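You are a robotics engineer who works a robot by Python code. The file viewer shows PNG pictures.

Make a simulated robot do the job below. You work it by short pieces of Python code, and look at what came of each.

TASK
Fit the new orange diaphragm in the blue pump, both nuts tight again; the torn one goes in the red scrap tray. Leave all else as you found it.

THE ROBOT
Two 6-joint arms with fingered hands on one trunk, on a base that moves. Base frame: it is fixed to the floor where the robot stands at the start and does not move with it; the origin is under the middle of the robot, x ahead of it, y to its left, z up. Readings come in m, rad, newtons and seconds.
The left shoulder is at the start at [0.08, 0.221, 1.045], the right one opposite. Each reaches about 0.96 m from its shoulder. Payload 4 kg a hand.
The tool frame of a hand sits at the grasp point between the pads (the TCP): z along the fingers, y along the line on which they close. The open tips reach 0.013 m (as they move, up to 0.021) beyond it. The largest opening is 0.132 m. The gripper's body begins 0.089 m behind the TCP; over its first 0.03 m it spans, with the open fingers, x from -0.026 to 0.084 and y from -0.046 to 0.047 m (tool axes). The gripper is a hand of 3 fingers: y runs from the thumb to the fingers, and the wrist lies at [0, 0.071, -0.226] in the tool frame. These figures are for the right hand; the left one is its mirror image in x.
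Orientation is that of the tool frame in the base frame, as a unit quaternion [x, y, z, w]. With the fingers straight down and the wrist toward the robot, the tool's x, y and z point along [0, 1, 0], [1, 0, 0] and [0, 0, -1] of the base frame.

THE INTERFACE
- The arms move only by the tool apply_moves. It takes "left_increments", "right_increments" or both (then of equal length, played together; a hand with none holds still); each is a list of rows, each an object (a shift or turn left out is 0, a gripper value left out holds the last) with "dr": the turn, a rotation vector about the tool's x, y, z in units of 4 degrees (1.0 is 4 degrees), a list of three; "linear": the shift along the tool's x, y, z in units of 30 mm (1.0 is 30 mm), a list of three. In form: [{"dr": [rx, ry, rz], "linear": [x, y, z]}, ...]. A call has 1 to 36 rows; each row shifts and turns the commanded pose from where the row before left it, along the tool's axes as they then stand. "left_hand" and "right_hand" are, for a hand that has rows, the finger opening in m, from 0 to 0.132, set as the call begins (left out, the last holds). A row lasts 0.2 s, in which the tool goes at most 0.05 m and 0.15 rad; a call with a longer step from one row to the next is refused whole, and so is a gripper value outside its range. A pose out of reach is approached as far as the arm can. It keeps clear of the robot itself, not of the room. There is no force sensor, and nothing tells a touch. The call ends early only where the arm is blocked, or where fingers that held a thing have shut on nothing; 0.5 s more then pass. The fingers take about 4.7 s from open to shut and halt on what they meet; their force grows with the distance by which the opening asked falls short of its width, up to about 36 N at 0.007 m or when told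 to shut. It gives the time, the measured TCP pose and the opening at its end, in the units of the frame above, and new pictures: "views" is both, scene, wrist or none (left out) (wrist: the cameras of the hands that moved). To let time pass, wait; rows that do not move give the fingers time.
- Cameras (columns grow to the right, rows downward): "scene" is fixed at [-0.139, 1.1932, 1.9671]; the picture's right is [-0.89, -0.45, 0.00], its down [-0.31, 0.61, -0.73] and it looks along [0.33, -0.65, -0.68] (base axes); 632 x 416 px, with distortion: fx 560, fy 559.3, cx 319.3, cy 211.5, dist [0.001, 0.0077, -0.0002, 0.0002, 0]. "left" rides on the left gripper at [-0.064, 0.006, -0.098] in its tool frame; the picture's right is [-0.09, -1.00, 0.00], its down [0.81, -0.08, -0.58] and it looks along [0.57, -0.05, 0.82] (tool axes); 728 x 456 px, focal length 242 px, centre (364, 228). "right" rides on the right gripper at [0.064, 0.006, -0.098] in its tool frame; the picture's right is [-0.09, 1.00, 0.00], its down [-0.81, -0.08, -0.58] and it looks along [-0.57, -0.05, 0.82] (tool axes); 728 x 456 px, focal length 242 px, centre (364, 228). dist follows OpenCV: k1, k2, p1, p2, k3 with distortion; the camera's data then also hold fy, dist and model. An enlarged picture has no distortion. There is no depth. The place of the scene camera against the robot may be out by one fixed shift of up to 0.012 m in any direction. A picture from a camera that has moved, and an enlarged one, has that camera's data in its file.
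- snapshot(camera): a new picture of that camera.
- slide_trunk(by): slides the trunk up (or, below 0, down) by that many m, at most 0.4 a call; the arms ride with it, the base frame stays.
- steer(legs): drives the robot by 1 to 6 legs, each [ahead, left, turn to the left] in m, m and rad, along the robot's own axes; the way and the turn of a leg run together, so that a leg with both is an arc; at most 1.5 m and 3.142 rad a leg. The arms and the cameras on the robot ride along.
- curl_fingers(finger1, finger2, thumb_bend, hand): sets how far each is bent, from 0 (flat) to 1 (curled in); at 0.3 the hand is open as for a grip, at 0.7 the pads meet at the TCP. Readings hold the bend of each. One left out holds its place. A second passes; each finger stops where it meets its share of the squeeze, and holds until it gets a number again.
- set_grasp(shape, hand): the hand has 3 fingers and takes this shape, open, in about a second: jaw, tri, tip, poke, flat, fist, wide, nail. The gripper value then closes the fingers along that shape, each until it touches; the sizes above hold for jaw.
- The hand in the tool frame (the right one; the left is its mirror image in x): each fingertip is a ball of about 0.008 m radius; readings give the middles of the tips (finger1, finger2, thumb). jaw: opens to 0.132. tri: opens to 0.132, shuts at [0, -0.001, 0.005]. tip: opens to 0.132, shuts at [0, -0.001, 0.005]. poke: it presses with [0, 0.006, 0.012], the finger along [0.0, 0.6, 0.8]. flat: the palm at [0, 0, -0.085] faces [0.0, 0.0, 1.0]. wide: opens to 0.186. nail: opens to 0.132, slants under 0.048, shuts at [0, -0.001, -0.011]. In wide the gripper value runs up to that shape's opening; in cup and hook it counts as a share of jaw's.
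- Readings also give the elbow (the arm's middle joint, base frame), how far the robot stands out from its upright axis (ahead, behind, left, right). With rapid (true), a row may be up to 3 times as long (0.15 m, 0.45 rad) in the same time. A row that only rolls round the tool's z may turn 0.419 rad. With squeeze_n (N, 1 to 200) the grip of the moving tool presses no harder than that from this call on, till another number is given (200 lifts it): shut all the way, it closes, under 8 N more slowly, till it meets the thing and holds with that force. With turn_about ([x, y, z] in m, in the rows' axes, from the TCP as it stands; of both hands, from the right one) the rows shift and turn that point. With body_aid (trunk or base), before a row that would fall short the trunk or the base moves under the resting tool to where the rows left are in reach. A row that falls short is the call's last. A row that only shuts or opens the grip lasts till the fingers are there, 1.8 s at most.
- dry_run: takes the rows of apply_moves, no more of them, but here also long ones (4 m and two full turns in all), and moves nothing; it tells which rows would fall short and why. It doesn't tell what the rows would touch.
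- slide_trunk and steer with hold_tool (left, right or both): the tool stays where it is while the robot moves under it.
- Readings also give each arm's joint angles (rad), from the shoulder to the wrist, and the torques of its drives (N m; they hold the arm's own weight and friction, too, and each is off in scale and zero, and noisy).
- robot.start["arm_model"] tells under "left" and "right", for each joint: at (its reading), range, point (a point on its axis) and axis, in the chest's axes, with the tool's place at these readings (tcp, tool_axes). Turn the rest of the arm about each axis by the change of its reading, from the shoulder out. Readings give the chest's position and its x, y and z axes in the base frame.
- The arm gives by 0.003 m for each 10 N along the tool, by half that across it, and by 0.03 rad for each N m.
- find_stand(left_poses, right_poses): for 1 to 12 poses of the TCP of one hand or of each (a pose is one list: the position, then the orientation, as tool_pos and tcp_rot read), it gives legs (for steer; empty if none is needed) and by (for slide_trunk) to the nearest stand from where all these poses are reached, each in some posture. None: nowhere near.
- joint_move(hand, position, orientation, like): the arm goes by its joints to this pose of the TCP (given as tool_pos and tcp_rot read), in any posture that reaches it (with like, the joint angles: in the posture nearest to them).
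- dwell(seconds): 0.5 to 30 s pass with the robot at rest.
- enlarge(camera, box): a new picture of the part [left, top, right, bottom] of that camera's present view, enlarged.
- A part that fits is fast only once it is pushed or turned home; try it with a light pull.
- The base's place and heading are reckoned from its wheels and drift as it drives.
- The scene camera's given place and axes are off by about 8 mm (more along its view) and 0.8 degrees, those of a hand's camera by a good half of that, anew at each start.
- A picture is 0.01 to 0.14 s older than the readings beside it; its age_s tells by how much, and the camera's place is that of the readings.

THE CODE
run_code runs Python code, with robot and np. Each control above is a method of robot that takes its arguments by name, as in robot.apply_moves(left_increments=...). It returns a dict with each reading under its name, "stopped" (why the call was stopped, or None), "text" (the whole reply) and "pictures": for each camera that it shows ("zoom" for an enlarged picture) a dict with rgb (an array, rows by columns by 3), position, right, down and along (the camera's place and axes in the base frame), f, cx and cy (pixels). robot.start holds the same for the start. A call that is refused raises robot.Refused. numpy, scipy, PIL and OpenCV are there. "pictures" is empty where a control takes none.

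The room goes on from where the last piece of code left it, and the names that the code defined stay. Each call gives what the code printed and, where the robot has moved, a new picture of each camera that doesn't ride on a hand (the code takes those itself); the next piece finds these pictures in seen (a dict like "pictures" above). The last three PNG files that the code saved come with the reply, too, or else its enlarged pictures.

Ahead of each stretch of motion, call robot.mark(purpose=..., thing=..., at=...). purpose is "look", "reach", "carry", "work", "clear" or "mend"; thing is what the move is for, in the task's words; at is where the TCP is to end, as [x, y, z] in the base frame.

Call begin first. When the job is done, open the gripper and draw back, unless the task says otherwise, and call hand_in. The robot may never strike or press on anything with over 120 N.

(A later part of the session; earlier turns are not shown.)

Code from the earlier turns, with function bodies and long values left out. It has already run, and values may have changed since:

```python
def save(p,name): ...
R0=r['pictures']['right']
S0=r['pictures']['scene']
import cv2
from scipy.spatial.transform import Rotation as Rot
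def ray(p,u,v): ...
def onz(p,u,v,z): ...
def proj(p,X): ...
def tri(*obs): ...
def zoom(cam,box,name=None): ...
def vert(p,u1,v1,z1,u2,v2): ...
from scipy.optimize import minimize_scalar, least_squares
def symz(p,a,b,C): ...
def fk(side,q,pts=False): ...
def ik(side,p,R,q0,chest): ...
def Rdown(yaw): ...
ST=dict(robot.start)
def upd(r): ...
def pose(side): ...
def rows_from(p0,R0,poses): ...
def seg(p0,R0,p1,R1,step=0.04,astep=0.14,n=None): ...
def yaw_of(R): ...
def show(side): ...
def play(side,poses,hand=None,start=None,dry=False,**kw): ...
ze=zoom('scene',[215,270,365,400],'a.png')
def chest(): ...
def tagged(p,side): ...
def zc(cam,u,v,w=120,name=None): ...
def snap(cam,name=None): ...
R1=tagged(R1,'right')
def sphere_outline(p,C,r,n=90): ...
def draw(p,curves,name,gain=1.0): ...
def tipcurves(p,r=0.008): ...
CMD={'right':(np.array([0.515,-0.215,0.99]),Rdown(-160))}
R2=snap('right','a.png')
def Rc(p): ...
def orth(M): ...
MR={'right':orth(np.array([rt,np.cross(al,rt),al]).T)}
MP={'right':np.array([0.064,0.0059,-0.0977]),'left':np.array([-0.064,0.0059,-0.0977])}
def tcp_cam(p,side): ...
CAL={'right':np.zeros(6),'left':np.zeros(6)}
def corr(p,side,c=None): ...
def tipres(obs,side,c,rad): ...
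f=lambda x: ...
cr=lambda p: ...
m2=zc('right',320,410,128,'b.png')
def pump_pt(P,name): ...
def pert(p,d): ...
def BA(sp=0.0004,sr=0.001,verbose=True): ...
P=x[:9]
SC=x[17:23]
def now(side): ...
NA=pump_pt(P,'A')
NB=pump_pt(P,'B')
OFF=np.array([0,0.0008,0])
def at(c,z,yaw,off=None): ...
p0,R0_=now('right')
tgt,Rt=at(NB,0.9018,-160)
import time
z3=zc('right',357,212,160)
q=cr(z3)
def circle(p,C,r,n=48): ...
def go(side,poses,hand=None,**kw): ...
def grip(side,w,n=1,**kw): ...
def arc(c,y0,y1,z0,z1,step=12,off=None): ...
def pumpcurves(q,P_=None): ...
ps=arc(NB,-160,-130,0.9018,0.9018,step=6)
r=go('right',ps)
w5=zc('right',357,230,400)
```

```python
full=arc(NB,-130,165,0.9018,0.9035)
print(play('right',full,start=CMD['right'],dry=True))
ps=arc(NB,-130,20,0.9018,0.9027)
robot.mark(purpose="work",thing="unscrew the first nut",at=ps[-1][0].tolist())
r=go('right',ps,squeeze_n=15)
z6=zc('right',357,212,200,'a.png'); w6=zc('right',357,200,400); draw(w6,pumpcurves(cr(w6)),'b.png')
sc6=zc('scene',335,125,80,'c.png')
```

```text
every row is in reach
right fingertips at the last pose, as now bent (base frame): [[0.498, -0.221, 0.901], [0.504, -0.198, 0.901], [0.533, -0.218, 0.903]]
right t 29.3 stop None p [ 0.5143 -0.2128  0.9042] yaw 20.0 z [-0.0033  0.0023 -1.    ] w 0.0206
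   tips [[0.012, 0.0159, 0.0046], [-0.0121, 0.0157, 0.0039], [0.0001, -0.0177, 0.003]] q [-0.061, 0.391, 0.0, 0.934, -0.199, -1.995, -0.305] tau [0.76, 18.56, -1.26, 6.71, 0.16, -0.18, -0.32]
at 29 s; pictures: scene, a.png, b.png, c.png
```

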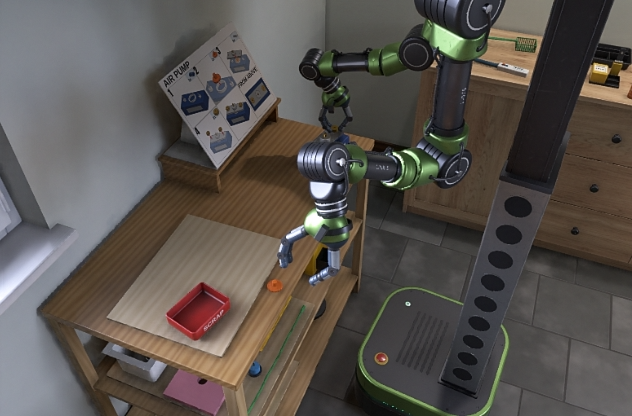

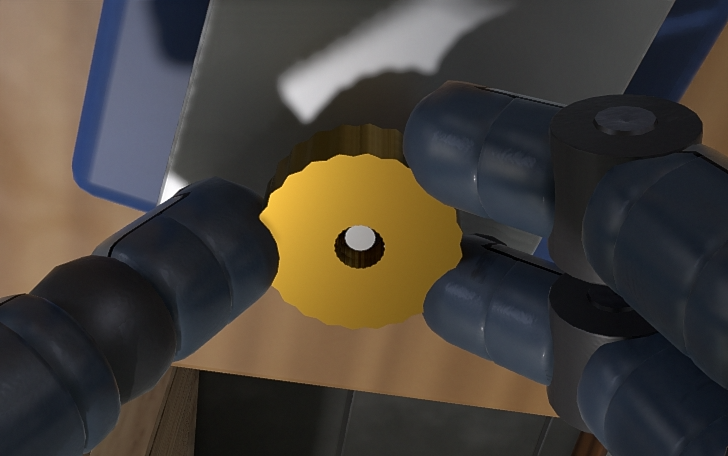

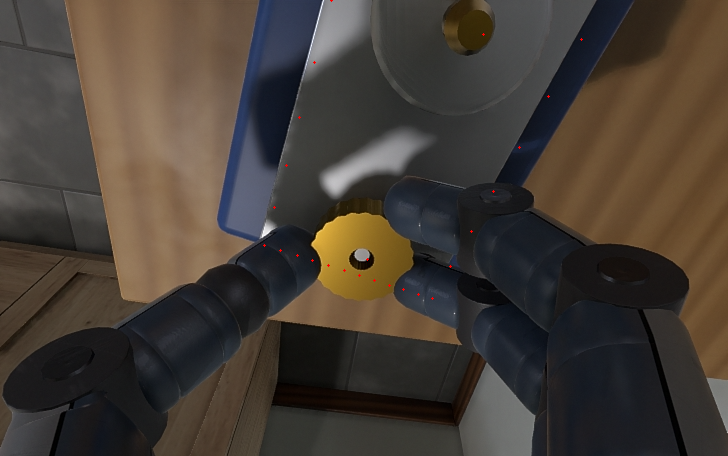

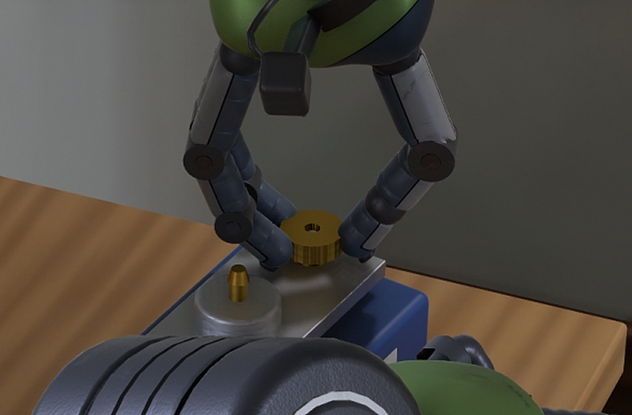

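```python
ps=arc(NB,20,165,0.9027,0.9042)
robot.mark(purpose="work",thing="unscrew the first nut",at=ps[-1][0].tolist())
r=go('right',ps)
z7=zc('right',357,212,128,'a.png'); w7=zc('right',357,230,400); draw(w7,pumpcurves(cr(w7)),'b.png')
sc7=zc('scene',335,125,80,'c.png')
```

```text
right t 32.4 stop None p [ 0.5172 -0.213   0.9041] yaw 165.0 z [-0.0012  0.0016 -1.    ] w 0.0206
   tips [[0.0122, 0.0167, 0.005], [-0.0115, 0.0157, 0.0047], [0.0001, -0.0177, 0.003]] q [-0.066, -0.014, 0.0, 1.471, -0.29, -0.806, -2.681] tau [1.41, 13.37, -0.78, 9.47, -0.02, 1.64, 0.0]
at 32 s; pictures: scene, a.png, b.png, c.png
```

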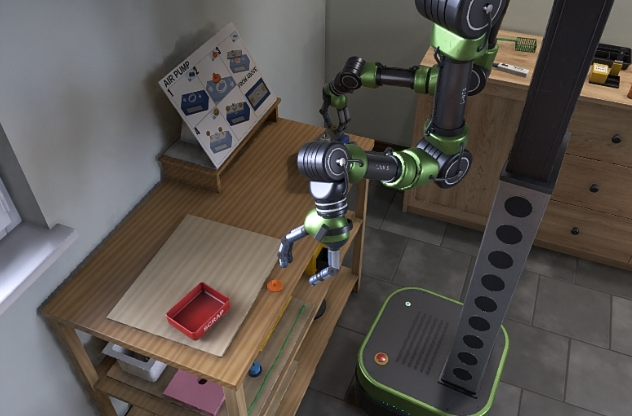

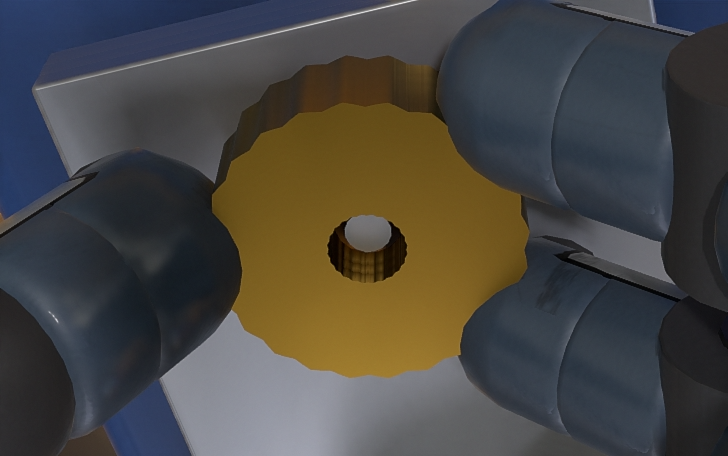

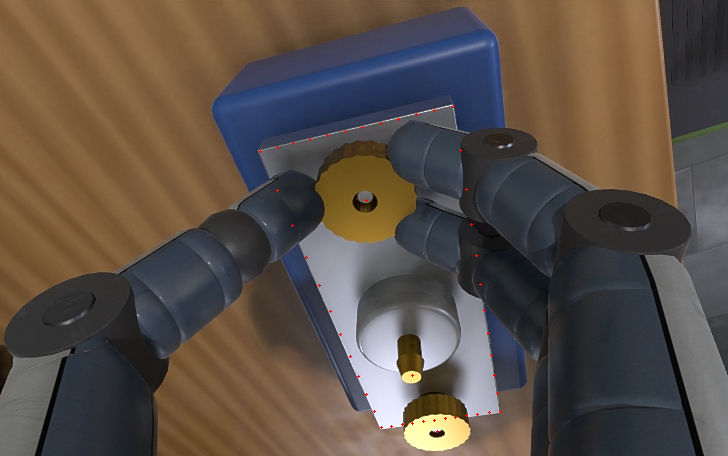

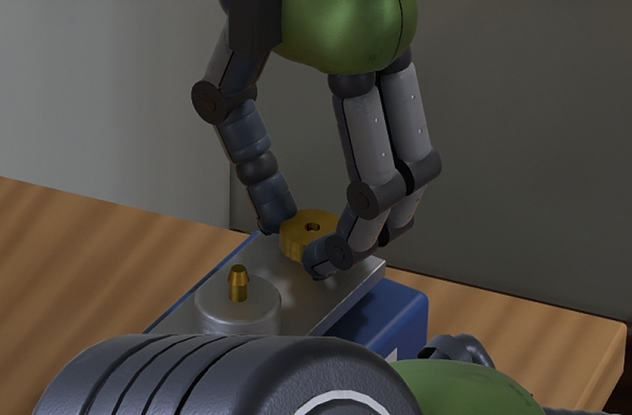

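```python
def back(c,y0,y1,z,w=0.032,step=20,lift=0.0):
    # open, roll back about the tool axis, settle over the nut
    p0,R0=CMD['right']; mid=np.array([c[0],c[1],z+lift])
    n=int(np.ceil(abs(y1-y0)/step))
    ps=[(p0,R0),(mid,R0)]+[(mid,Rdown(y0+(y1-y0)*i/n)) for i in range(1,n+1)]+[at(c,z,y1)]
    return go('right',ps,hand=w)
def stroke(c,y0,y1,z0,z1,sq=15,step=13):
    return go('right',[CMD['right']]+arc(c,y0,y1,z0,z1,step),hand=0.0,squeeze_n=sq)
def rows_from(p0,R0,poses):
    rows=[]
    for p,R in poses:
        rows.append({'linear':np.round(R0.T@(np.array(p)-p0)/0.03,6).tolist(),'dr':np.round(Rot.from_matrix(R0.T@R).as_rotvec()/np.radians(4),6).tolist()})
        p0=np.array(p,float);R0=R
    return rows
robot.mark(purpose="work",thing="unscrew the first nut",at=[NB[0],NB[1],0.9045])
r=back(NB,165,-162,0.9027)
z8=zc('right',357,212,160); draw(z8,[proj(cr(z8),NB+[0,0,0.0009])],'a.png')
print(now('right')[0],CMD['right'][0])
```

```text
right t 37.5 stop None p [ 0.5168 -0.2121  0.9037] yaw -162.2 z [ 0.0016 -0.0012 -1.    ] w 0.0322
   tips [[0.012, 0.0236, 0.0056], [-0.0121, 0.0238, 0.0051], [-0.0001, -0.0251, 0.0032]] q [0.037, -0.014, 0.0, 1.47, 0.307, -0.812, 2.655] tau [1.08, 8.55, -0.68, 6.02, 0.17, 0.53, 0.0]
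[ 0.5168 -0.2114  0.9041] [ 0.516  -0.2122  0.9027]
at 38 s; pictures: scene, a.png
```

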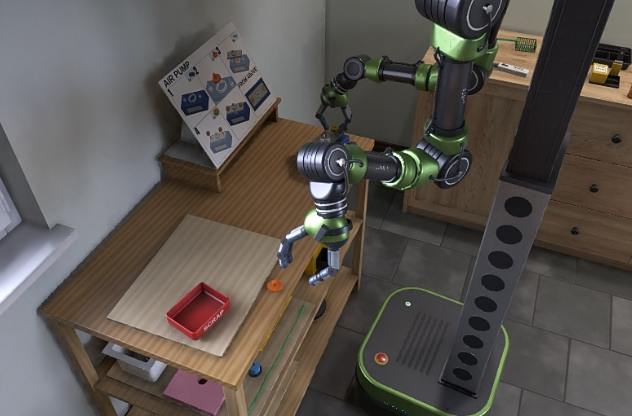

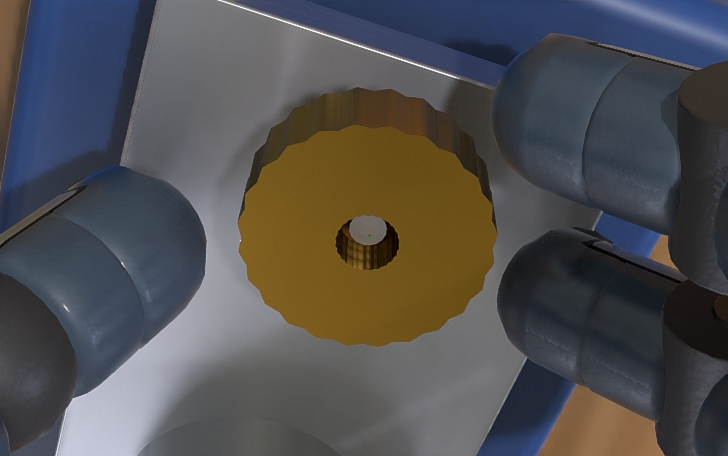

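```python
r=stroke(NB,-162,167,0.9027,0.9048)
z7=zc('right',357,212,128,'a.png')
```

```text
right t 44.5 stop None p [ 0.5179 -0.2129  0.9049] yaw 166.7 z [-0.0012  0.0016 -1.    ] w 0.0202
   tips [[0.0111, 0.0175, 0.005], [-0.0126, 0.0159, 0.0048], [0.0004, -0.0179, 0.0034]] q [-0.065, -0.017, 0.0, 1.478, -0.265, -0.801, -2.724] tau [2.27, 9.85, -0.36, 7.78, -0.52, 0.6, -0.3]
at 44 s; pictures: scene, a.png
```

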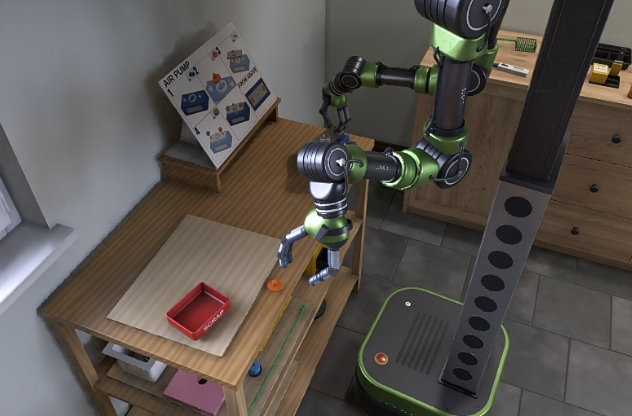

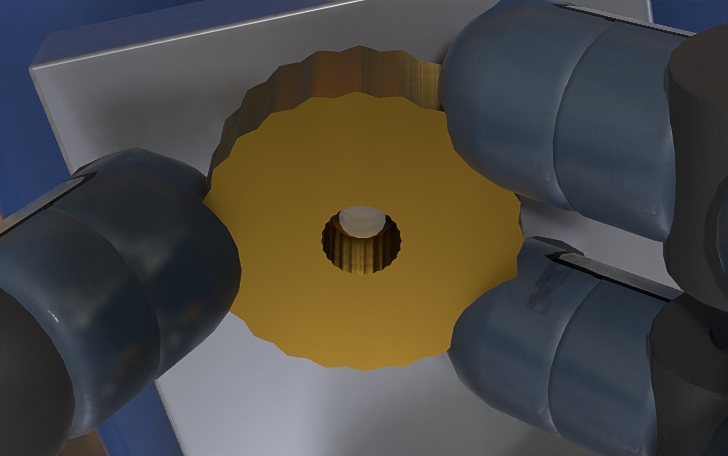

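```python
robot.mark(purpose="work",thing="unscrew the first nut",at=[NB[0],NB[1],0.9057])
r=back(NB,167,-162,0.9031)
r=stroke(NB,-162,167,0.9031,0.9057)
z7=zc('right',357,212,128,'a.png'); sc7=zc('scene',335,125,80,'c.png')
```

```text
right t 49.8 stop None p [ 0.5183 -0.2132  0.9046] yaw -162.2 z [ 0.0004 -0.0028 -1.    ] w 0.0323
   tips [[0.0123, 0.0239, 0.0051], [-0.012, 0.0242, 0.005], [0.0004, -0.0247, 0.0036]] q [0.038, -0.014, 0.0, 1.471, 0.305, -0.813, 2.656] tau [1.1, 7.99, -0.92, 6.04, 0.2, 0.55, -0.03]
right t 56.6 stop None p [ 0.5176 -0.2138  0.9062] yaw 166.6 z [ 0.0009 -0.0044 -1.    ] w 0.0201
   tips [[0.0119, 0.0154, 0.0051], [-0.0113, 0.0162, 0.0049], [0.0004, -0.0186, 0.0037]] q [-0.066, -0.019, 0.0, 1.482, -0.271, -0.803, -2.721] tau [1.35, 11.55, -1.48, 6.97, -0.28, 0.88, -0.18]
at 57 s; pictures: scene, a.png, c.png
```

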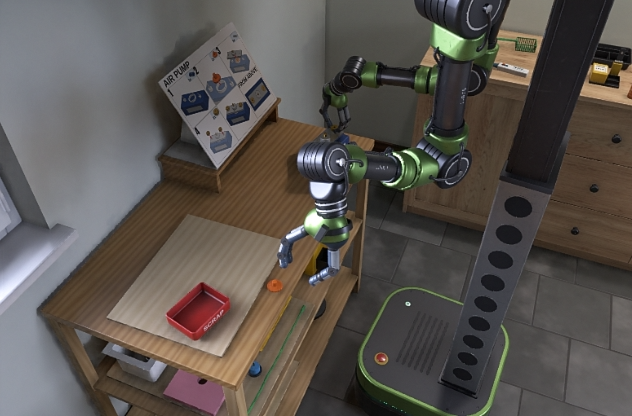

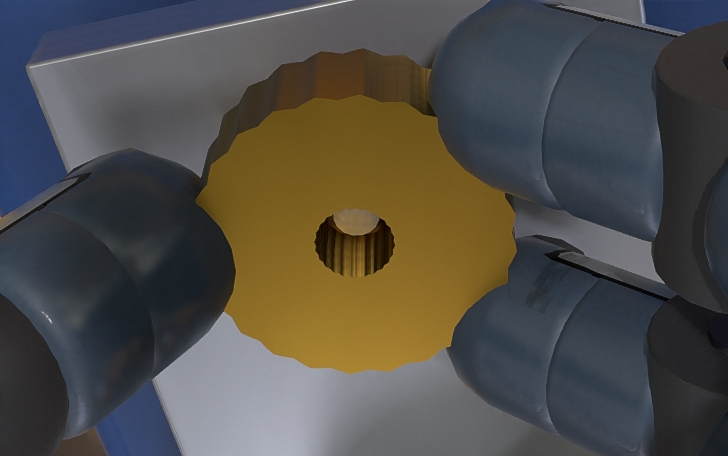

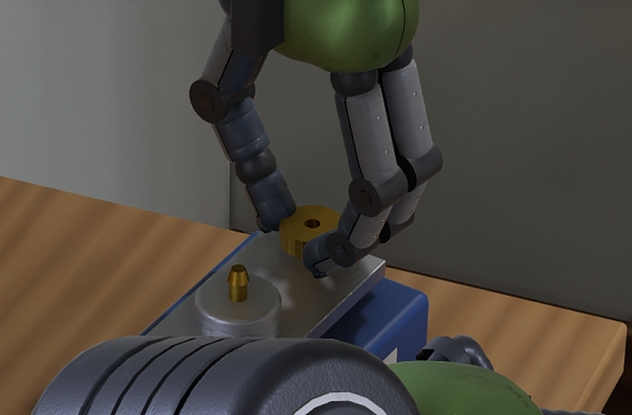

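```python
robot.mark(purpose="work",thing="unscrew the first nut",at=[NB[0],NB[1],0.9067])
r=back(NB,167,-162,0.9040)
z8=zc('right',357,212,160,'a.png')
def intool(p,side,u,v,zt):
    q=corr(p,side); o,d=ray(q,u,v); o=q['R'].T@(o-q['tcp']); d=q['R'].T@d
    return o+d*(zt-o[2])/d[2]
print(now('right')[0],CMD['right'][0],intool(z3,'right',362.5,245,0.0004))
```

```text
right t 61.9 stop None p [ 0.5167 -0.213   0.906 ] yaw -162.0 z [-0.0044  0.0007 -1.    ] w 0.033
   tips [[0.0117, 0.0241, 0.005], [-0.012, 0.0228, 0.0054], [0.0002, -0.025, 0.0039]] q [0.038, -0.012, 0.0, 1.475, 0.309, -0.82, 2.655] tau [1.29, 8.11, -1.12, 5.91, 0.24, 0.55, -0.07]
[ 0.5168 -0.2122  0.9052] [ 0.516  -0.2122  0.904 ] [0.0002 0.0011 0.0004]
at 62 s; pictures: scene, a.png
```

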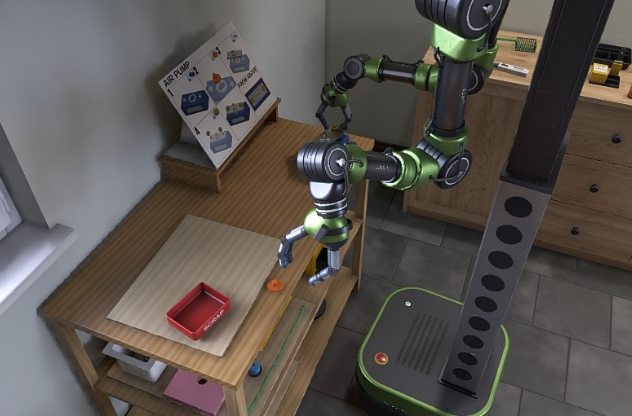

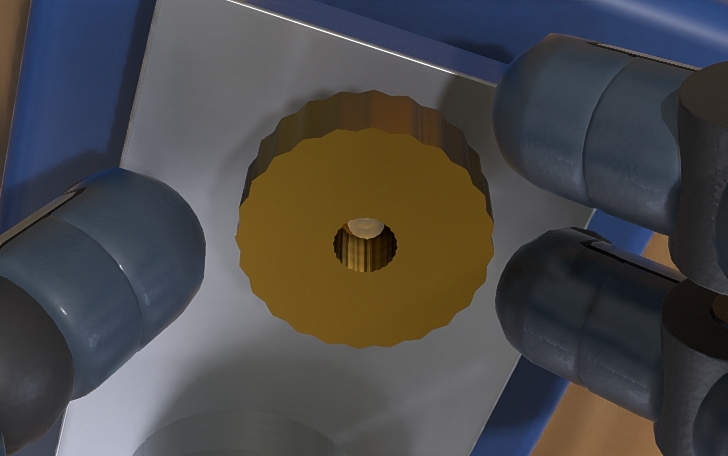

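```python
r=stroke(NB,-162,167,0.9040,0.9068)
z7=zc('right',357,212,128,'a.png'); sc7=zc('scene',335,125,80,'c.png')
```

```text
right t 66.0 stop None p [ 0.5136 -0.2138  0.9064] yaw -7.5 z [ 0.0017  0.0041 -1.    ] w 0.0195
   tips [[0.012, 0.0161, 0.0053], [-0.0122, 0.0158, 0.0056], [0.0001, -0.0183, 0.0041]] q [0.005, 0.396, 0.0, 0.929, 0.093, -2.016, 0.133] tau [0.2, 18.21, -0.83, 5.81, 0.63, 0.47, -0.57]
   !! right hand out of reach, approached as far as the arm can: row 14 (row 14: joint 5 at its end (1 is at the shoulder); short by 0.002 m and 0.175 rad)
at 66 s; pictures: scene, a.png, c.png
```

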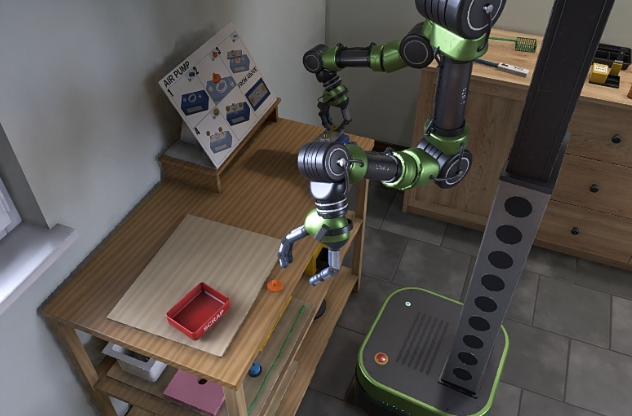

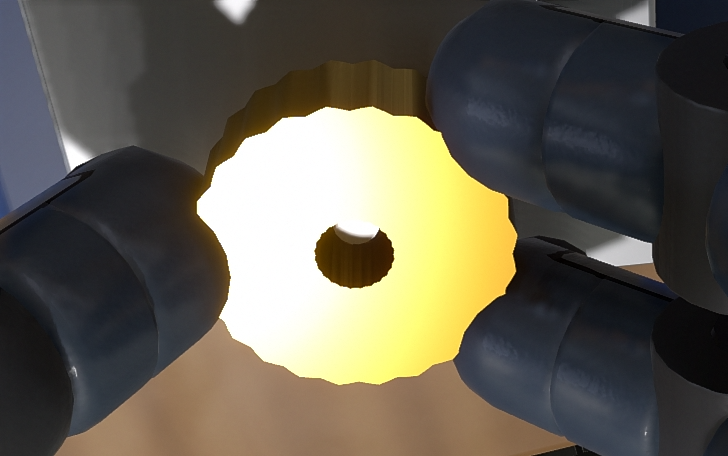

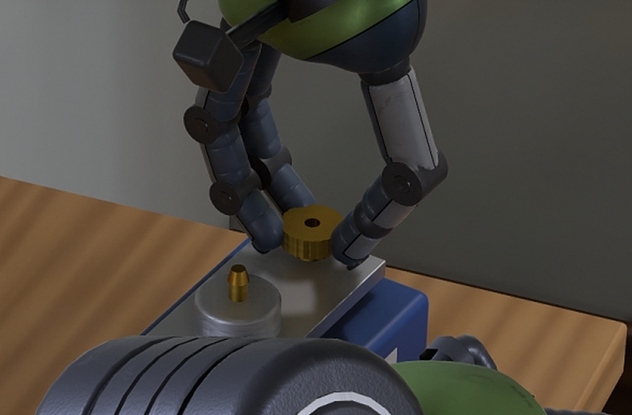

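```python
print(ST['trunk travel left (down, up)'],now('right'))
for tilt in (-2,0,2):
    R=Rdown(5)@Rot.from_euler('x',tilt,degrees=True).as_matrix()
    print(tilt,ik('right',np.array([0.5145,-0.2124,0.895]),R,ST['right_joint angles'],chest()))
r=upd(robot.slide_trunk(by=0.004,hold_tool='right')); show('right'); print(r['trunk travel left (down, up)'],r['chest position'],now('right'))
z7=zc('right',357,212,128,'a.png')
p0,R0_=now('right')
print(play('right',arc(NB,-7.5,167,0.9053,0.9068),start=at(NB,0.9053,-7.5),dry=True))
```

```text
[-0.836, 0.004] (array([ 0.5143, -0.2129,  0.9041]), array([[ 0.1319,  0.9913,  0.0028],
       [ 0.9913, -0.1319,  0.0034],
       [ 0.0037,  0.0023, -1.    ]]))
-2 (array([-0.0286,  0.3876,  0.    ,  0.9158, -0.0391, -1.9672, -0.0614]), np.float64(2.8399366631772496e-09))
0 (array([-0.0295,  0.4225,  0.    ,  0.8535, -0.0404, -1.9747, -0.0601]), np.float64(4.9136297129829654e-11))
2 (array([-0.0304,  0.4607,  0.    ,  0.7833, -0.0414, -1.9776, -0.0587]), np.float64(9.143979848987631e-10))
right t 66.8 stop None p [ 0.5138 -0.2137  0.9063] yaw -7.2 z [-0.0038  0.0073 -1.    ] w 0.0197
   tips [[0.012, 0.0161, 0.0053], [-0.0122, 0.0158, 0.0056], [0.0001, -0.0183, 0.0041]] q [0.007, 0.408, 0.0, 0.897, 0.093, -2.0, 0.127] tau [0.34, 19.03, -0.94, 5.58, 1.07, 0.67, -0.67]
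[-0.84, 0.0] [0.0018, 0.0, 1.5878] (array([ 0.5151, -0.2122,  0.9053]), array([[ 0.1292,  0.9916, -0.0023],
       [ 0.9916, -0.1291,  0.0055],
       [ 0.0051, -0.003 , -1.    ]]))
every row is in reach
right fingertips at the last pose, as now bent (base frame): [[0.5, -0.222, 0.902], [0.505, -0.198, 0.902], [0.535, -0.218, 0.903]]
at 67 s; pictures: scene, a.png
```

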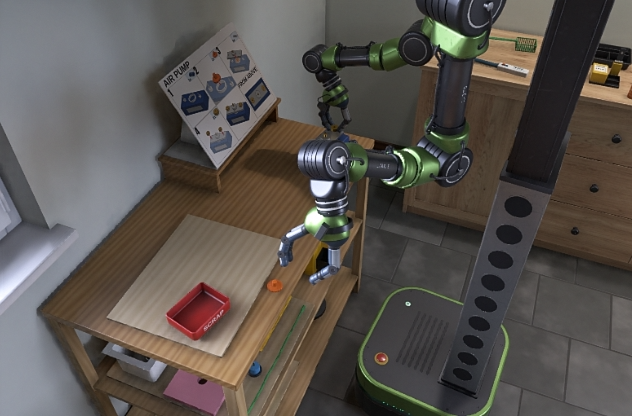

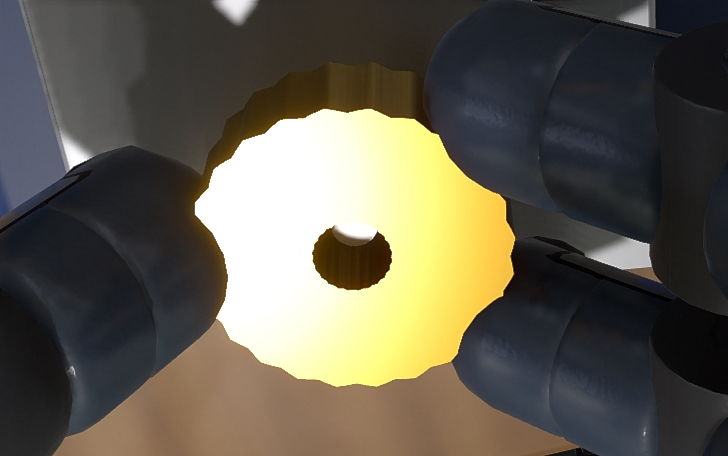

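```python
CMD['right']=at(NB,0.9050,-7.3)
robot.mark(purpose="work",thing="unscrew the first nut",at=[NB[0],NB[1],0.907])
r=go('right',arc(NB,-7.3,30,0.9050,0.9050)+arc(NB,30,165,0.9050,0.9070))
print(now('right'),CMD['right'][0])
z7=zc('right',357,212,128,'a.png'); sc7=zc('scene',335,125,80,'c.png')
```

```text
right t 70.7 stop None p [ 0.517  -0.2128  0.907 ] yaw 165.2 z [ 0.0044  0.0009 -1.    ] w 0.0197
   tips [[0.0122, 0.0165, 0.0046], [-0.0122, 0.0158, 0.0056], [0.0002, -0.0176, 0.0031]] q [-0.07, -0.016, 0.0, 1.466, -0.293, -0.796, -2.679] tau [1.76, 12.12, -1.29, 8.84, -0.08, 1.55, 0.13]
(array([ 0.5168, -0.2125,  0.9056]), array([[-0.2567, -0.9665,  0.0039],
       [-0.9665,  0.2567,  0.0001],
       [-0.0011, -0.0038, -1.    ]])) [ 0.5161 -0.2126  0.907 ]
at 71 s; pictures: scene, a.png, c.png
```

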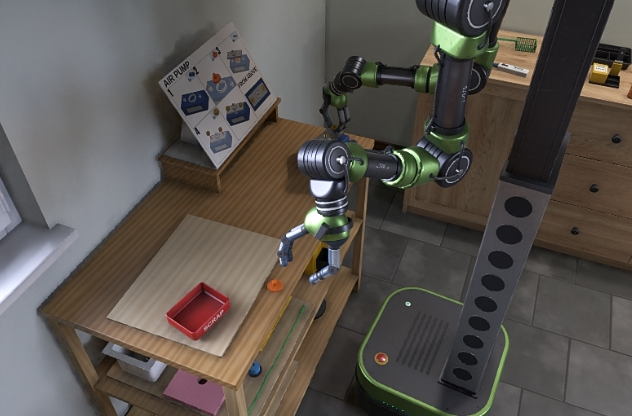

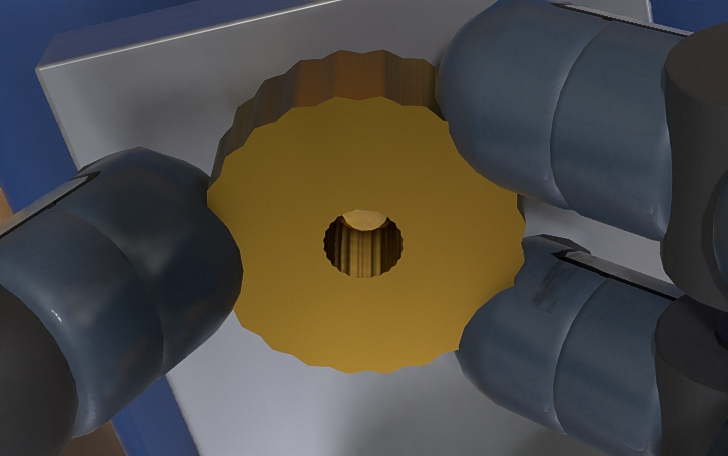

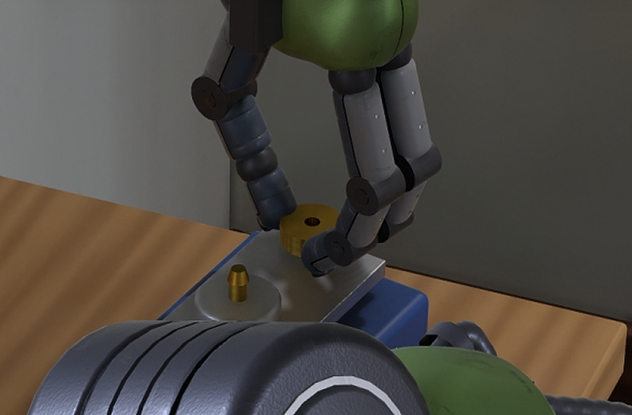

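```python
def back(c,y0,y1,z,w=0.032,step=20,lift=0.0):
    p0,R0=CMD['right']; mid=np.array([c[0],c[1],z+lift])
    n=int(np.ceil(abs(y1-y0)/step))
    ps=[(p0,R0),(mid,R0)]+[(mid,Rdown(y0+(y1-y0)*i/n)) for i in range(1,n+1)]+[at(c,z,y1)]
    return safe('right',ps,hand=w)
def safe(side,ps,**kw):
    t=play(side,ps,start=CMD[side],dry=True)
    if not t.startswith('every'): raise RuntimeError(t)
    r=go(side,ps,**kw)
    if r['stopped'] or 'out of reach' in r['text']: raise RuntimeError('stopped early')
    return r
robot.mark(purpose="work",thing="unscrew the first nut",at=[NB[0],NB[1],0.9075])
r=back(NB,165,-162,0.9044)
z8=zc('right',357,212,160,'b.png')
r=safe('right',[CMD['right']]+arc(NB,-162,30,0.9044,0.9050,13)+arc(NB,30,165,0.9050,0.9072,13),hand=0.0,squeeze_n=15)
z7=zc('right',357,212,128,'a.png'); sc7=zc('scene',335,125,80,'c.png')
```

```text
right t 75.8 stop None p [ 0.5182 -0.2132  0.9047] yaw -162.0 z [-0.0004  0.0028 -1.    ] w 0.0325
   tips [[0.012, 0.0242, 0.0044], [-0.0127, 0.0236, 0.0046], [0.0001, -0.025, 0.0044]] q [0.04, -0.009, 0.0, 1.456, 0.316, -0.803, 2.646] tau [1.37, 8.28, -1.45, 6.26, 0.29, 0.5, -0.05]
right t 82.8 stop None p [ 0.5164 -0.2141  0.9067] yaw 165.0 z [-0.0012  0.0016 -1.    ] w 0.0197
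   tips [[0.0118, 0.0177, 0.0054], [-0.012, 0.0176, 0.0053], [0.0004, -0.0163, 0.0035]] q [-0.068, -0.01, 0.0, 1.464, -0.291, -0.803, -2.679] tau [0.8, 9.61, -1.04, 7.29, 0.38, 0.97, 0.15]
at 83 s; pictures: scene, b.png, a.png, c.png
```

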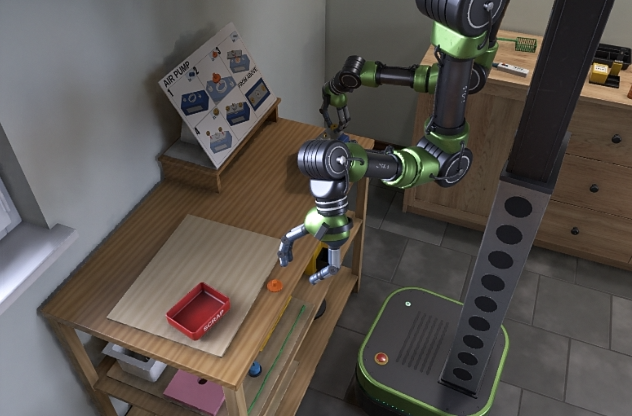

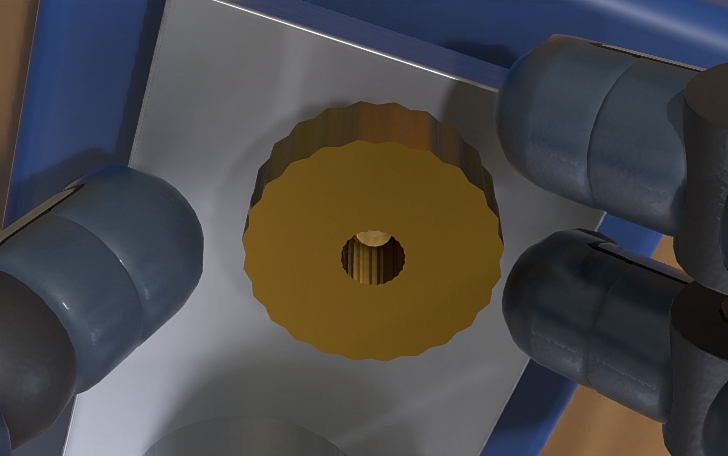

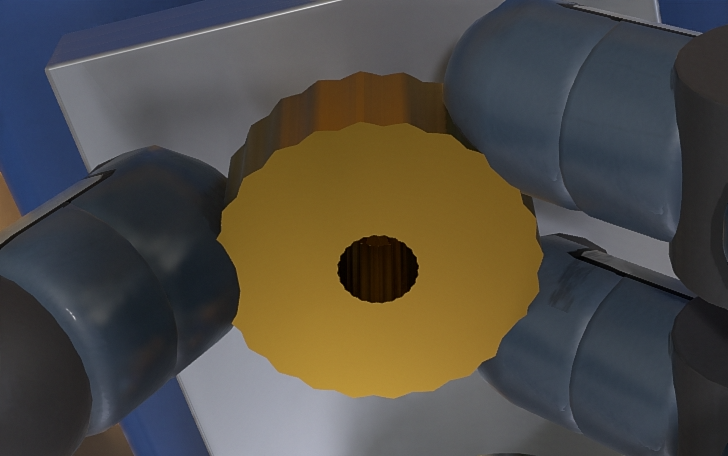

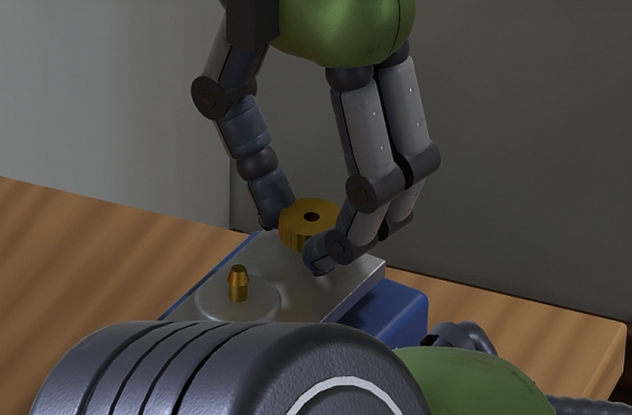

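```python
HELD_B=z7; POSE_B=CMD['right']
SB=np.array([0.47,0.01])
p,R=CMD['right']
robot.mark(purpose="carry",thing="first nut to the table",at=[SB[0],SB[1],0.835])
r=safe('right',[(p+[0,0,d],R) for d in (0.003,0.007,0.013,0.024)])
h1=zc('right',357,212,200,'a.png'); V3=snap('right','b.png'); sc7=zc('scene',335,125,80,'c.png')
```

```text
right t 84.0 stop None p [ 0.5176 -0.213   0.9309] yaw 165.0 z [ 0.0016  0.0012 -1.    ] w 0.0175
   tips [[0.0118, 0.0177, 0.0054], [-0.012, 0.0176, 0.0053], [-0.0001, -0.0158, 0.0036]] q [-0.068, -0.024, 0.0, 1.548, -0.272, -0.869, -2.704] tau [0.91, 9.29, -0.74, 6.06, -0.04, 0.42, -0.2]
at 84 s; pictures: scene, a.png, b.png, c.png
```

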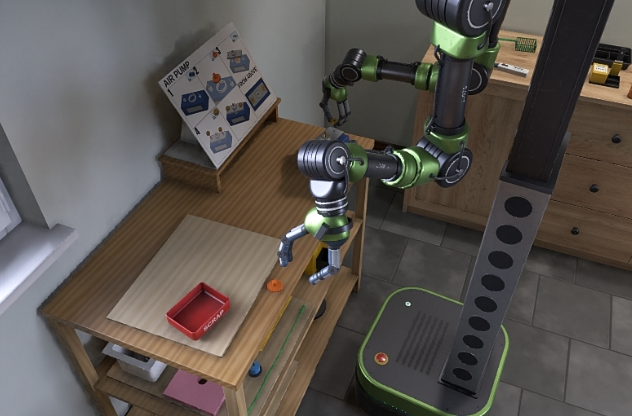

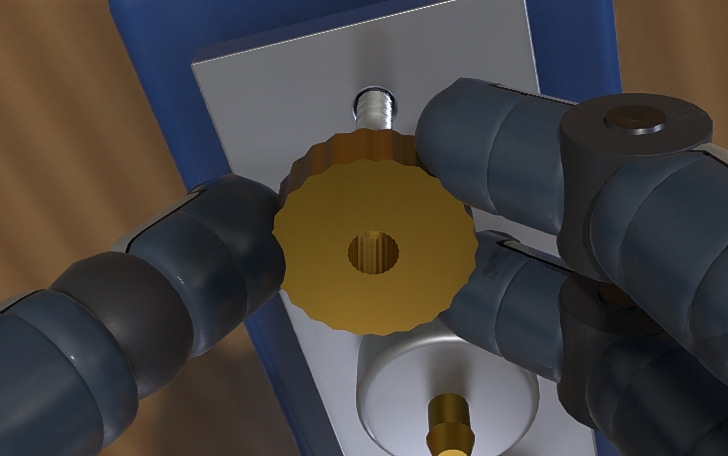

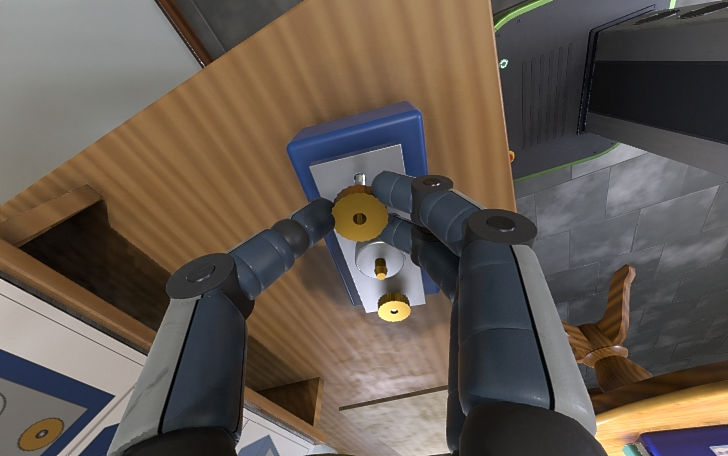

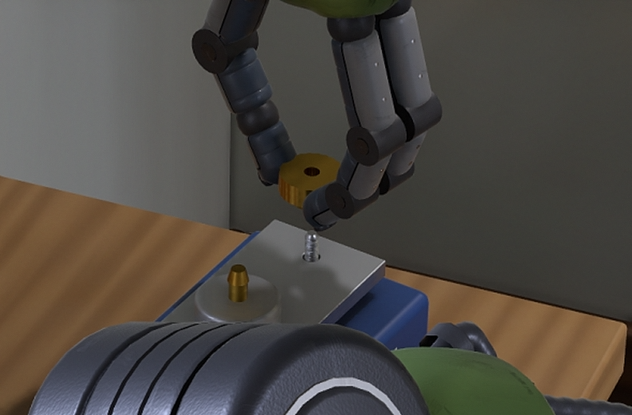

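```python
from scipy.interpolate import PchipInterpolator
def path(side,wps,yaws=None,step=0.03,astep=7.5,R=None):
    # smooth path through waypoints, fingers down, easing in and out
    p0,R0=CMD[side]; W=np.array([p0]+[np.array(w,float) for w in wps])
    y0=yaw_of(R0)
    if yaws is None: Y=np.full(len(W),y0)
    else: Y=np.array(yaws,float)
    d=np.maximum(np.linalg.norm(np.diff(W,axis=0),axis=1)/step,np.abs(np.diff(Y))/astep); s=np.r_[0,np.cumsum(d)]
    f=PchipInterpolator(s,np.c_[W,Y])
    n=int(np.ceil(s[-1]))+2
    while True:
        w=np.ones(n); w[0]=w[-1]=0.35
        if n>4: w[1]=w[-2]=0.75
        u=np.cumsum(w)/w.sum()*s[-1]; F=f(np.r_[0,np.minimum(u,s[-1])])
        if np.linalg.norm(np.diff(F[:,:3],axis=0),axis=1).max()<0.049 and np.abs(np.diff(F[:,3])).max()<8.4: break
        n+=1
    return [(v[:3],Rdown(v[3])) for v in F[1:]]
p,R=CMD['right']
e=at(SB,0.86,165)[0]
r=safe('right',path('right',[p+[-0.003,0.015,0.014],[0.49,-0.09,0.948],[e[0],e[1]-0.01,0.925],e]))
V4=snap('right','a.png')
print(proj(cr(V4),[0.44,0.255,0.82]),proj(cr(V4),[0.39,0.41,0.82]))
```

```text
right t 86.9 stop None p [0.4722 0.0095 0.8606] yaw 165.0 z [ 0.  0. -1.] w 0.0175
   tips [[0.0118, 0.0177, 0.0054], [-0.012, 0.0176, 0.0053], [-0.0001, -0.0158, 0.0036]] q [-0.654, 0.14, 0.0, 1.141, -0.686, -0.932, -1.902] tau [1.59, 11.84, -1.49, 5.15, -0.47, 0.25, -0.05]
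[462.6365 360.8603] [511.8451 405.9964]
at 87 s; pictures: scene, a.png
```

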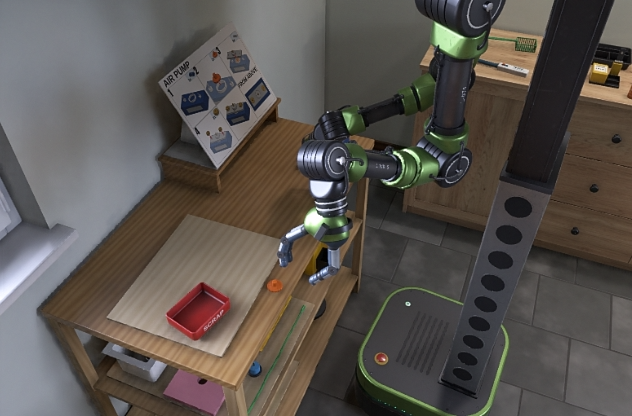

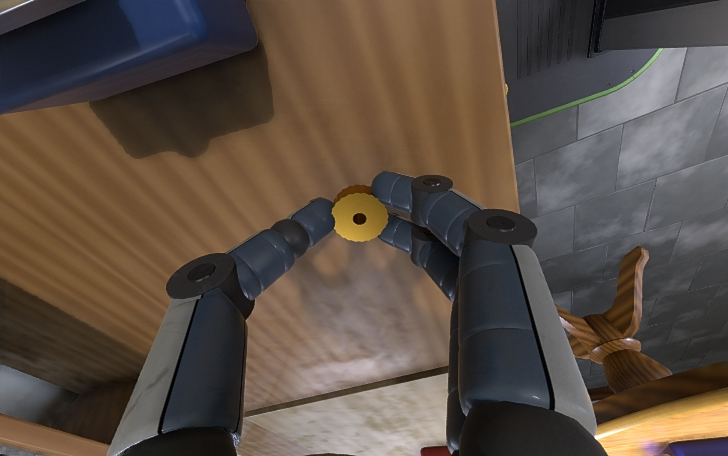

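```python
def ortho(q,x0,x1,y0,y1,z,res=0.0005,gray=True):
    xs=np.arange(x0,x1,res);ys=np.arange(y0,y1,res);X,Y=np.meshgrid(xs,ys[::-1])
    D=np.stack([X,Y,np.full_like(X,z)],-1)-q['position']; zc_=D@q['along']
    U=q['cx']+q['f']*(D@q['right'])/zc_;V=q['cy']+q.get('fy',q['f'])*(D@q['down'])/zc_
    im=q['rgb'].astype(np.float32)
    if gray: im=np.log(im.mean(2)+1)
    return cv2.remap(im,(U-0.5).astype(np.float32),(V-0.5).astype(np.float32),cv2.INTER_LINEAR)
def hp(a): return cv2.GaussianBlur(a,(0,0),2)-cv2.GaussianBlur(a,(0,0),14)
for a,b,box in ((R1,V4,(0.57,0.66,-0.05,-0.01)),(R1,V3,(0.60,0.72,-0.28,-0.22)),(R2,V3,(0.60,0.72,-0.28,-0.22)),(R1,V4,(0.405,0.46,-0.07,-0.02)),(R1,R0,(0.415,0.45,-0.21,-0.12))):
    zs_=np.arange(0.805,0.84,0.0005); sc_=[np.corrcoef(hp(ortho(cr(a),*box,z)).ravel(),hp(ortho(cr(b),*box,z)).ravel())[0,1] for z in zs_]
    print(zs_[np.argmax(sc_)],max(sc_))
cs=lambda p:pert(p,SC)
print(tri((cs(ze),266.5,35),(cr(m2),506,354)))
print(tri((cs(S0),286.7,241.7),(cr(m2),466,145)))
K=tri((cs(ze),266.5,35),(cr(m2),506,354))[0]
print(vert(cr(m2),506,354,K[2],508,306)); zt=vert(cr(m2),506,354,K[2],508,306)[1][2]; print(vert(cr(m2),509,288,zt,509,275))
print('disc',np.linalg.norm(onz(cr(m2),459,304,zt)-onz(cr(m2),557,306,zt)),'knob',np.linalg.norm(onz(cr(m2),489,353,K[2])-onz(cr(m2),522,354,K[2])))
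```

```text
0.8209999999999983 0.366417674386819
0.8249999999999978 0.08041497554356318
0.8394999999999962 0.05221474330944932
0.8294999999999974 0.08454017953863999
0.8194999999999985 0.13080927875072668
(array([0.3893, 0.4103, 0.8421]), [0.0009504524473142829, 0.000950452447314144])
(array([0.4375, 0.2599, 0.8276]), [0.0009338382771535047, 0.0009338382771535248])
(array([0.3886, 0.4092, 0.8421]), array([0.3888, 0.4092, 0.8265]))
(array([0.3927, 0.3895, 0.8265]), array([0.393 , 0.3895, 0.8222]))
disc 0.04008964972074487 knob 0.01321279096891335
at 87 s; pictures: none, as the robot has not moved
```

```python
e,R=at(SB,0.8362,165)
robot.mark(purpose="carry",thing="first nut to the table",at=e.tolist())
r=safe('right',[(e+[0,0,d],R) for d in (0.013,0.005,0.0015,0)])
h2=zc('right',357,212,200,'a.png')
```

```text
right t 88.1 stop None p [0.4722 0.0101 0.8379] yaw 165.0 z [ 0.  0. -1.] w 0.0175
   tips [[0.0118, 0.0177, 0.0054], [-0.012, 0.0176, 0.0053], [-0.0001, -0.0158, 0.0036]] q [-0.653, 0.176, 0.0, 1.018, -0.731, -0.866, -1.831] tau [1.37, 12.08, -0.83, 4.86, -0.5, 0.24, 0.0]
at 88 s; pictures: scene, a.png
```

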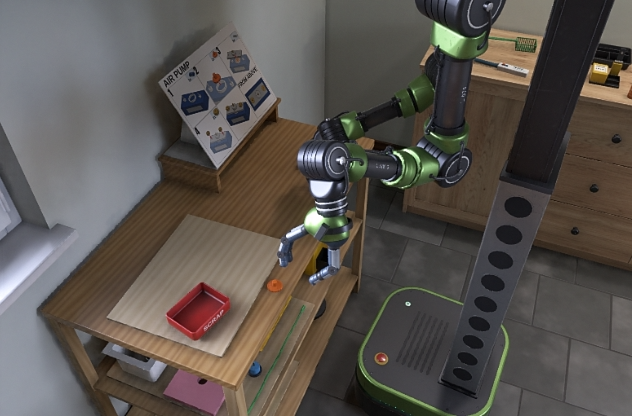

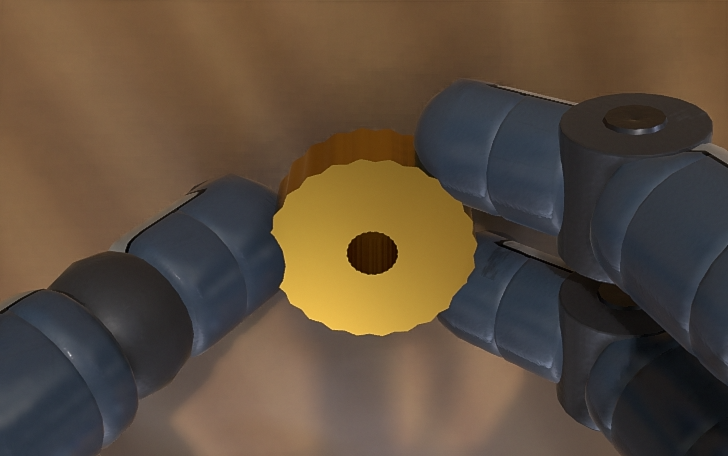

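```python
robot.mark(purpose="clear",thing="first nut",at=[e[0],e[1],0.86])
r=go('right',[(e+[0,0,-0.0008],R)]*3,hand=0.036)
h3=zc('right',357,212,200,'a.png'); PICK_B=CMD['right']
```

```text
right t 89.7 stop None p [0.4729 0.009  0.8365] yaw 165.0 z [ 0.  0. -1.] w 0.0365
   tips [[0.0124, 0.0263, 0.0047], [-0.012, 0.0262, 0.0058], [0.0001, -0.0266, 0.0036]] q [-0.651, 0.178, 0.0, 1.014, -0.733, -0.862, -1.829] tau [1.59, 11.45, -1.0, 5.25, -0.34, 0.1, -0.14]
at 90 s; pictures: scene, a.png
```

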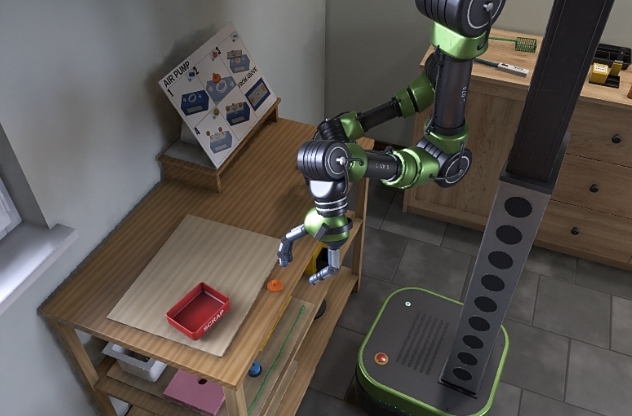

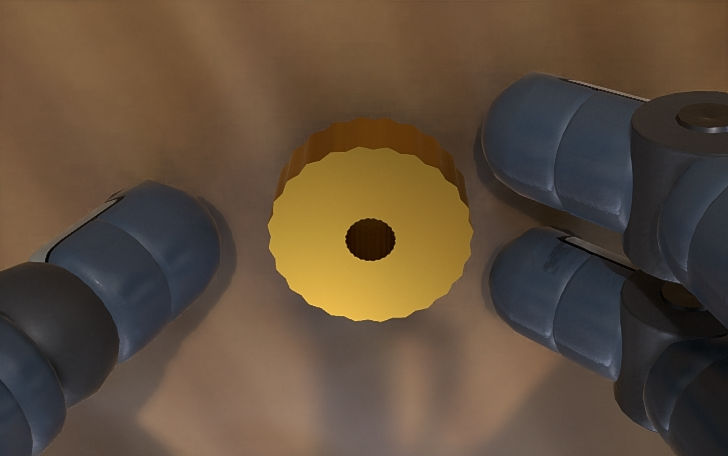

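```python
p,R=CMD['right']
top=np.array([NA[0],NA[1],0.922])
ps=path('right',[p+[0,0,0.03],[0.49,-0.02,0.915],top+[-0.008,0.015,0.003],top],yaws=[165,160,135,105,92])
ps+=[(top,Rdown(y)) for y in np.linspace(92,-150,12)[1:]]+[at(NA,0.918,-150)]
print(len(ps),play('right',ps,start=CMD['right'],dry=True))
robot.mark(purpose="reach",thing="second nut of the pump",at=[NA[0],NA[1],0.902])
r=safe('right',ps)
a1=zc('right',357,200,200); draw(a1,[proj(cr(a1),NA),circle(cr(a1),NA,0.0135)],'a.png'); print(now('right')[0],CMD['right'][0])
```

```text
25 every row is in reach
right fingertips at the last pose, as now bent (base frame): [[0.514, -0.12, 0.914], [0.502, -0.099, 0.914], [0.554, -0.083, 0.915]]
right t 95.2 stop None p [ 0.5306 -0.0968  0.9187] yaw -150.2 z [ 0.0003  0.0045 -1.    ] w 0.0365
   tips [[0.0124, 0.0263, 0.0047], [-0.012, 0.0262, 0.0058], [0.0001, -0.0266, 0.0036]] q [-0.223, 0.061, 0.0, 1.415, 0.265, -0.817, 2.731] tau [0.99, 10.39, -0.81, 5.8, 0.21, 0.56, -0.06]
[ 0.5309 -0.0951  0.9178] [ 0.5286 -0.0958  0.918 ]
at 95 s; pictures: scene, a.png
```

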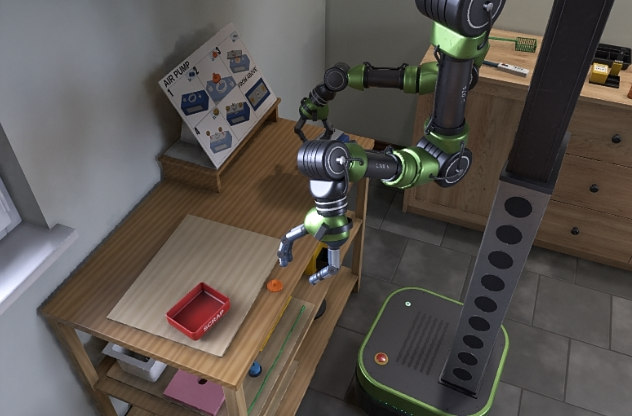

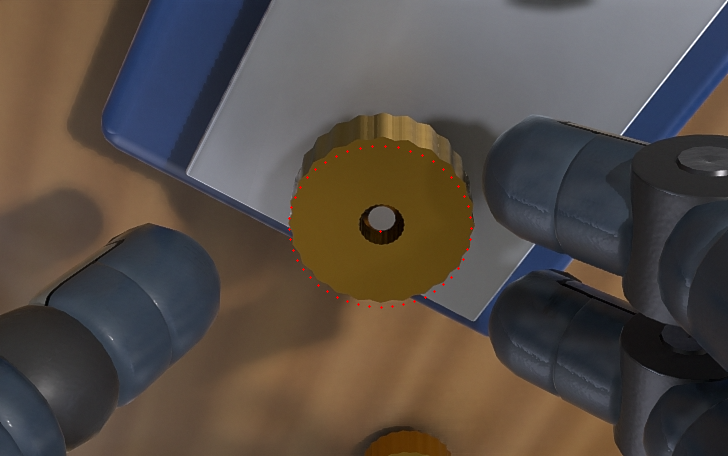

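```python
def locate(side,obs,Rguess,sr=0.002):
    # tool position from known world points; obs=[(pic,X,(u,v))]
    def cam(p,t,R):
        c=CAL[side]; q=dict(p); M=R@Rot.from_rotvec(c[3:6]).as_matrix()@MR[side]
        q['position']=t+R@(MP[side]+c[:3]); q['right'],q['down'],q['along']=M.T; return q
    def f(x):
        R=Rot.from_rotvec(x[3:]).as_matrix()@Rguess
        return np.r_[np.concatenate([proj(cam(p,x[:3],R),X)-uv for p,X,uv in obs]),x[3:]/sr]
    s=least_squares(f,np.r_[tcp_cam(obs[0][0],side)[0],0,0,0],x_scale=0.001); return s.x,s.fun.round(1)
print(locate('right',[(a1,NA,(381.5,224)),(a1,pump_pt(P,'Af'),(187,174)),(a1,pump_pt(P,'An'),(474,320))],Rdown(-150)),CMD['right'][0])
def disc_in_tool(p,side,c,l,r_,dia):
    g=lambda zt:np.linalg.norm(intool(p,side,*l,zt)-intool(p,side,*r_,zt))-dia
    from scipy.optimize import brentq
    zt=brentq(g,-0.05,0.3); return intool(p,side,*c,zt)
print(disc_in_tool(z3,'right',(362.5,245),(233,238),(491,240),0.0272),disc_in_tool(a1,'right',(381.5,224),(289,220),(474,220),0.0272),disc_in_tool(h3,'right',(370.5,239.5),(268,236),(472,236),0.0272),disc_in_tool(h2,'right',(372,253),(271,248),(477,248),0.0272))
```

```text
(array([ 0.5308, -0.0941,  0.9182,  0.    ,  0.0003, -0.0013]), array([ 0.4,  0.2,  0.2, -0.8, -0.8,  0.7,  0. ,  0.1, -0.6])) [ 0.5286 -0.0958  0.918 ]
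[0.0004 0.0011 0.0001] [0.0009 0.0035 0.0159] [0.0002 0.0021 0.0007] [-0.0007  0.0023 -0.0012]
at 95 s; pictures: none, as the robot has not moved
```

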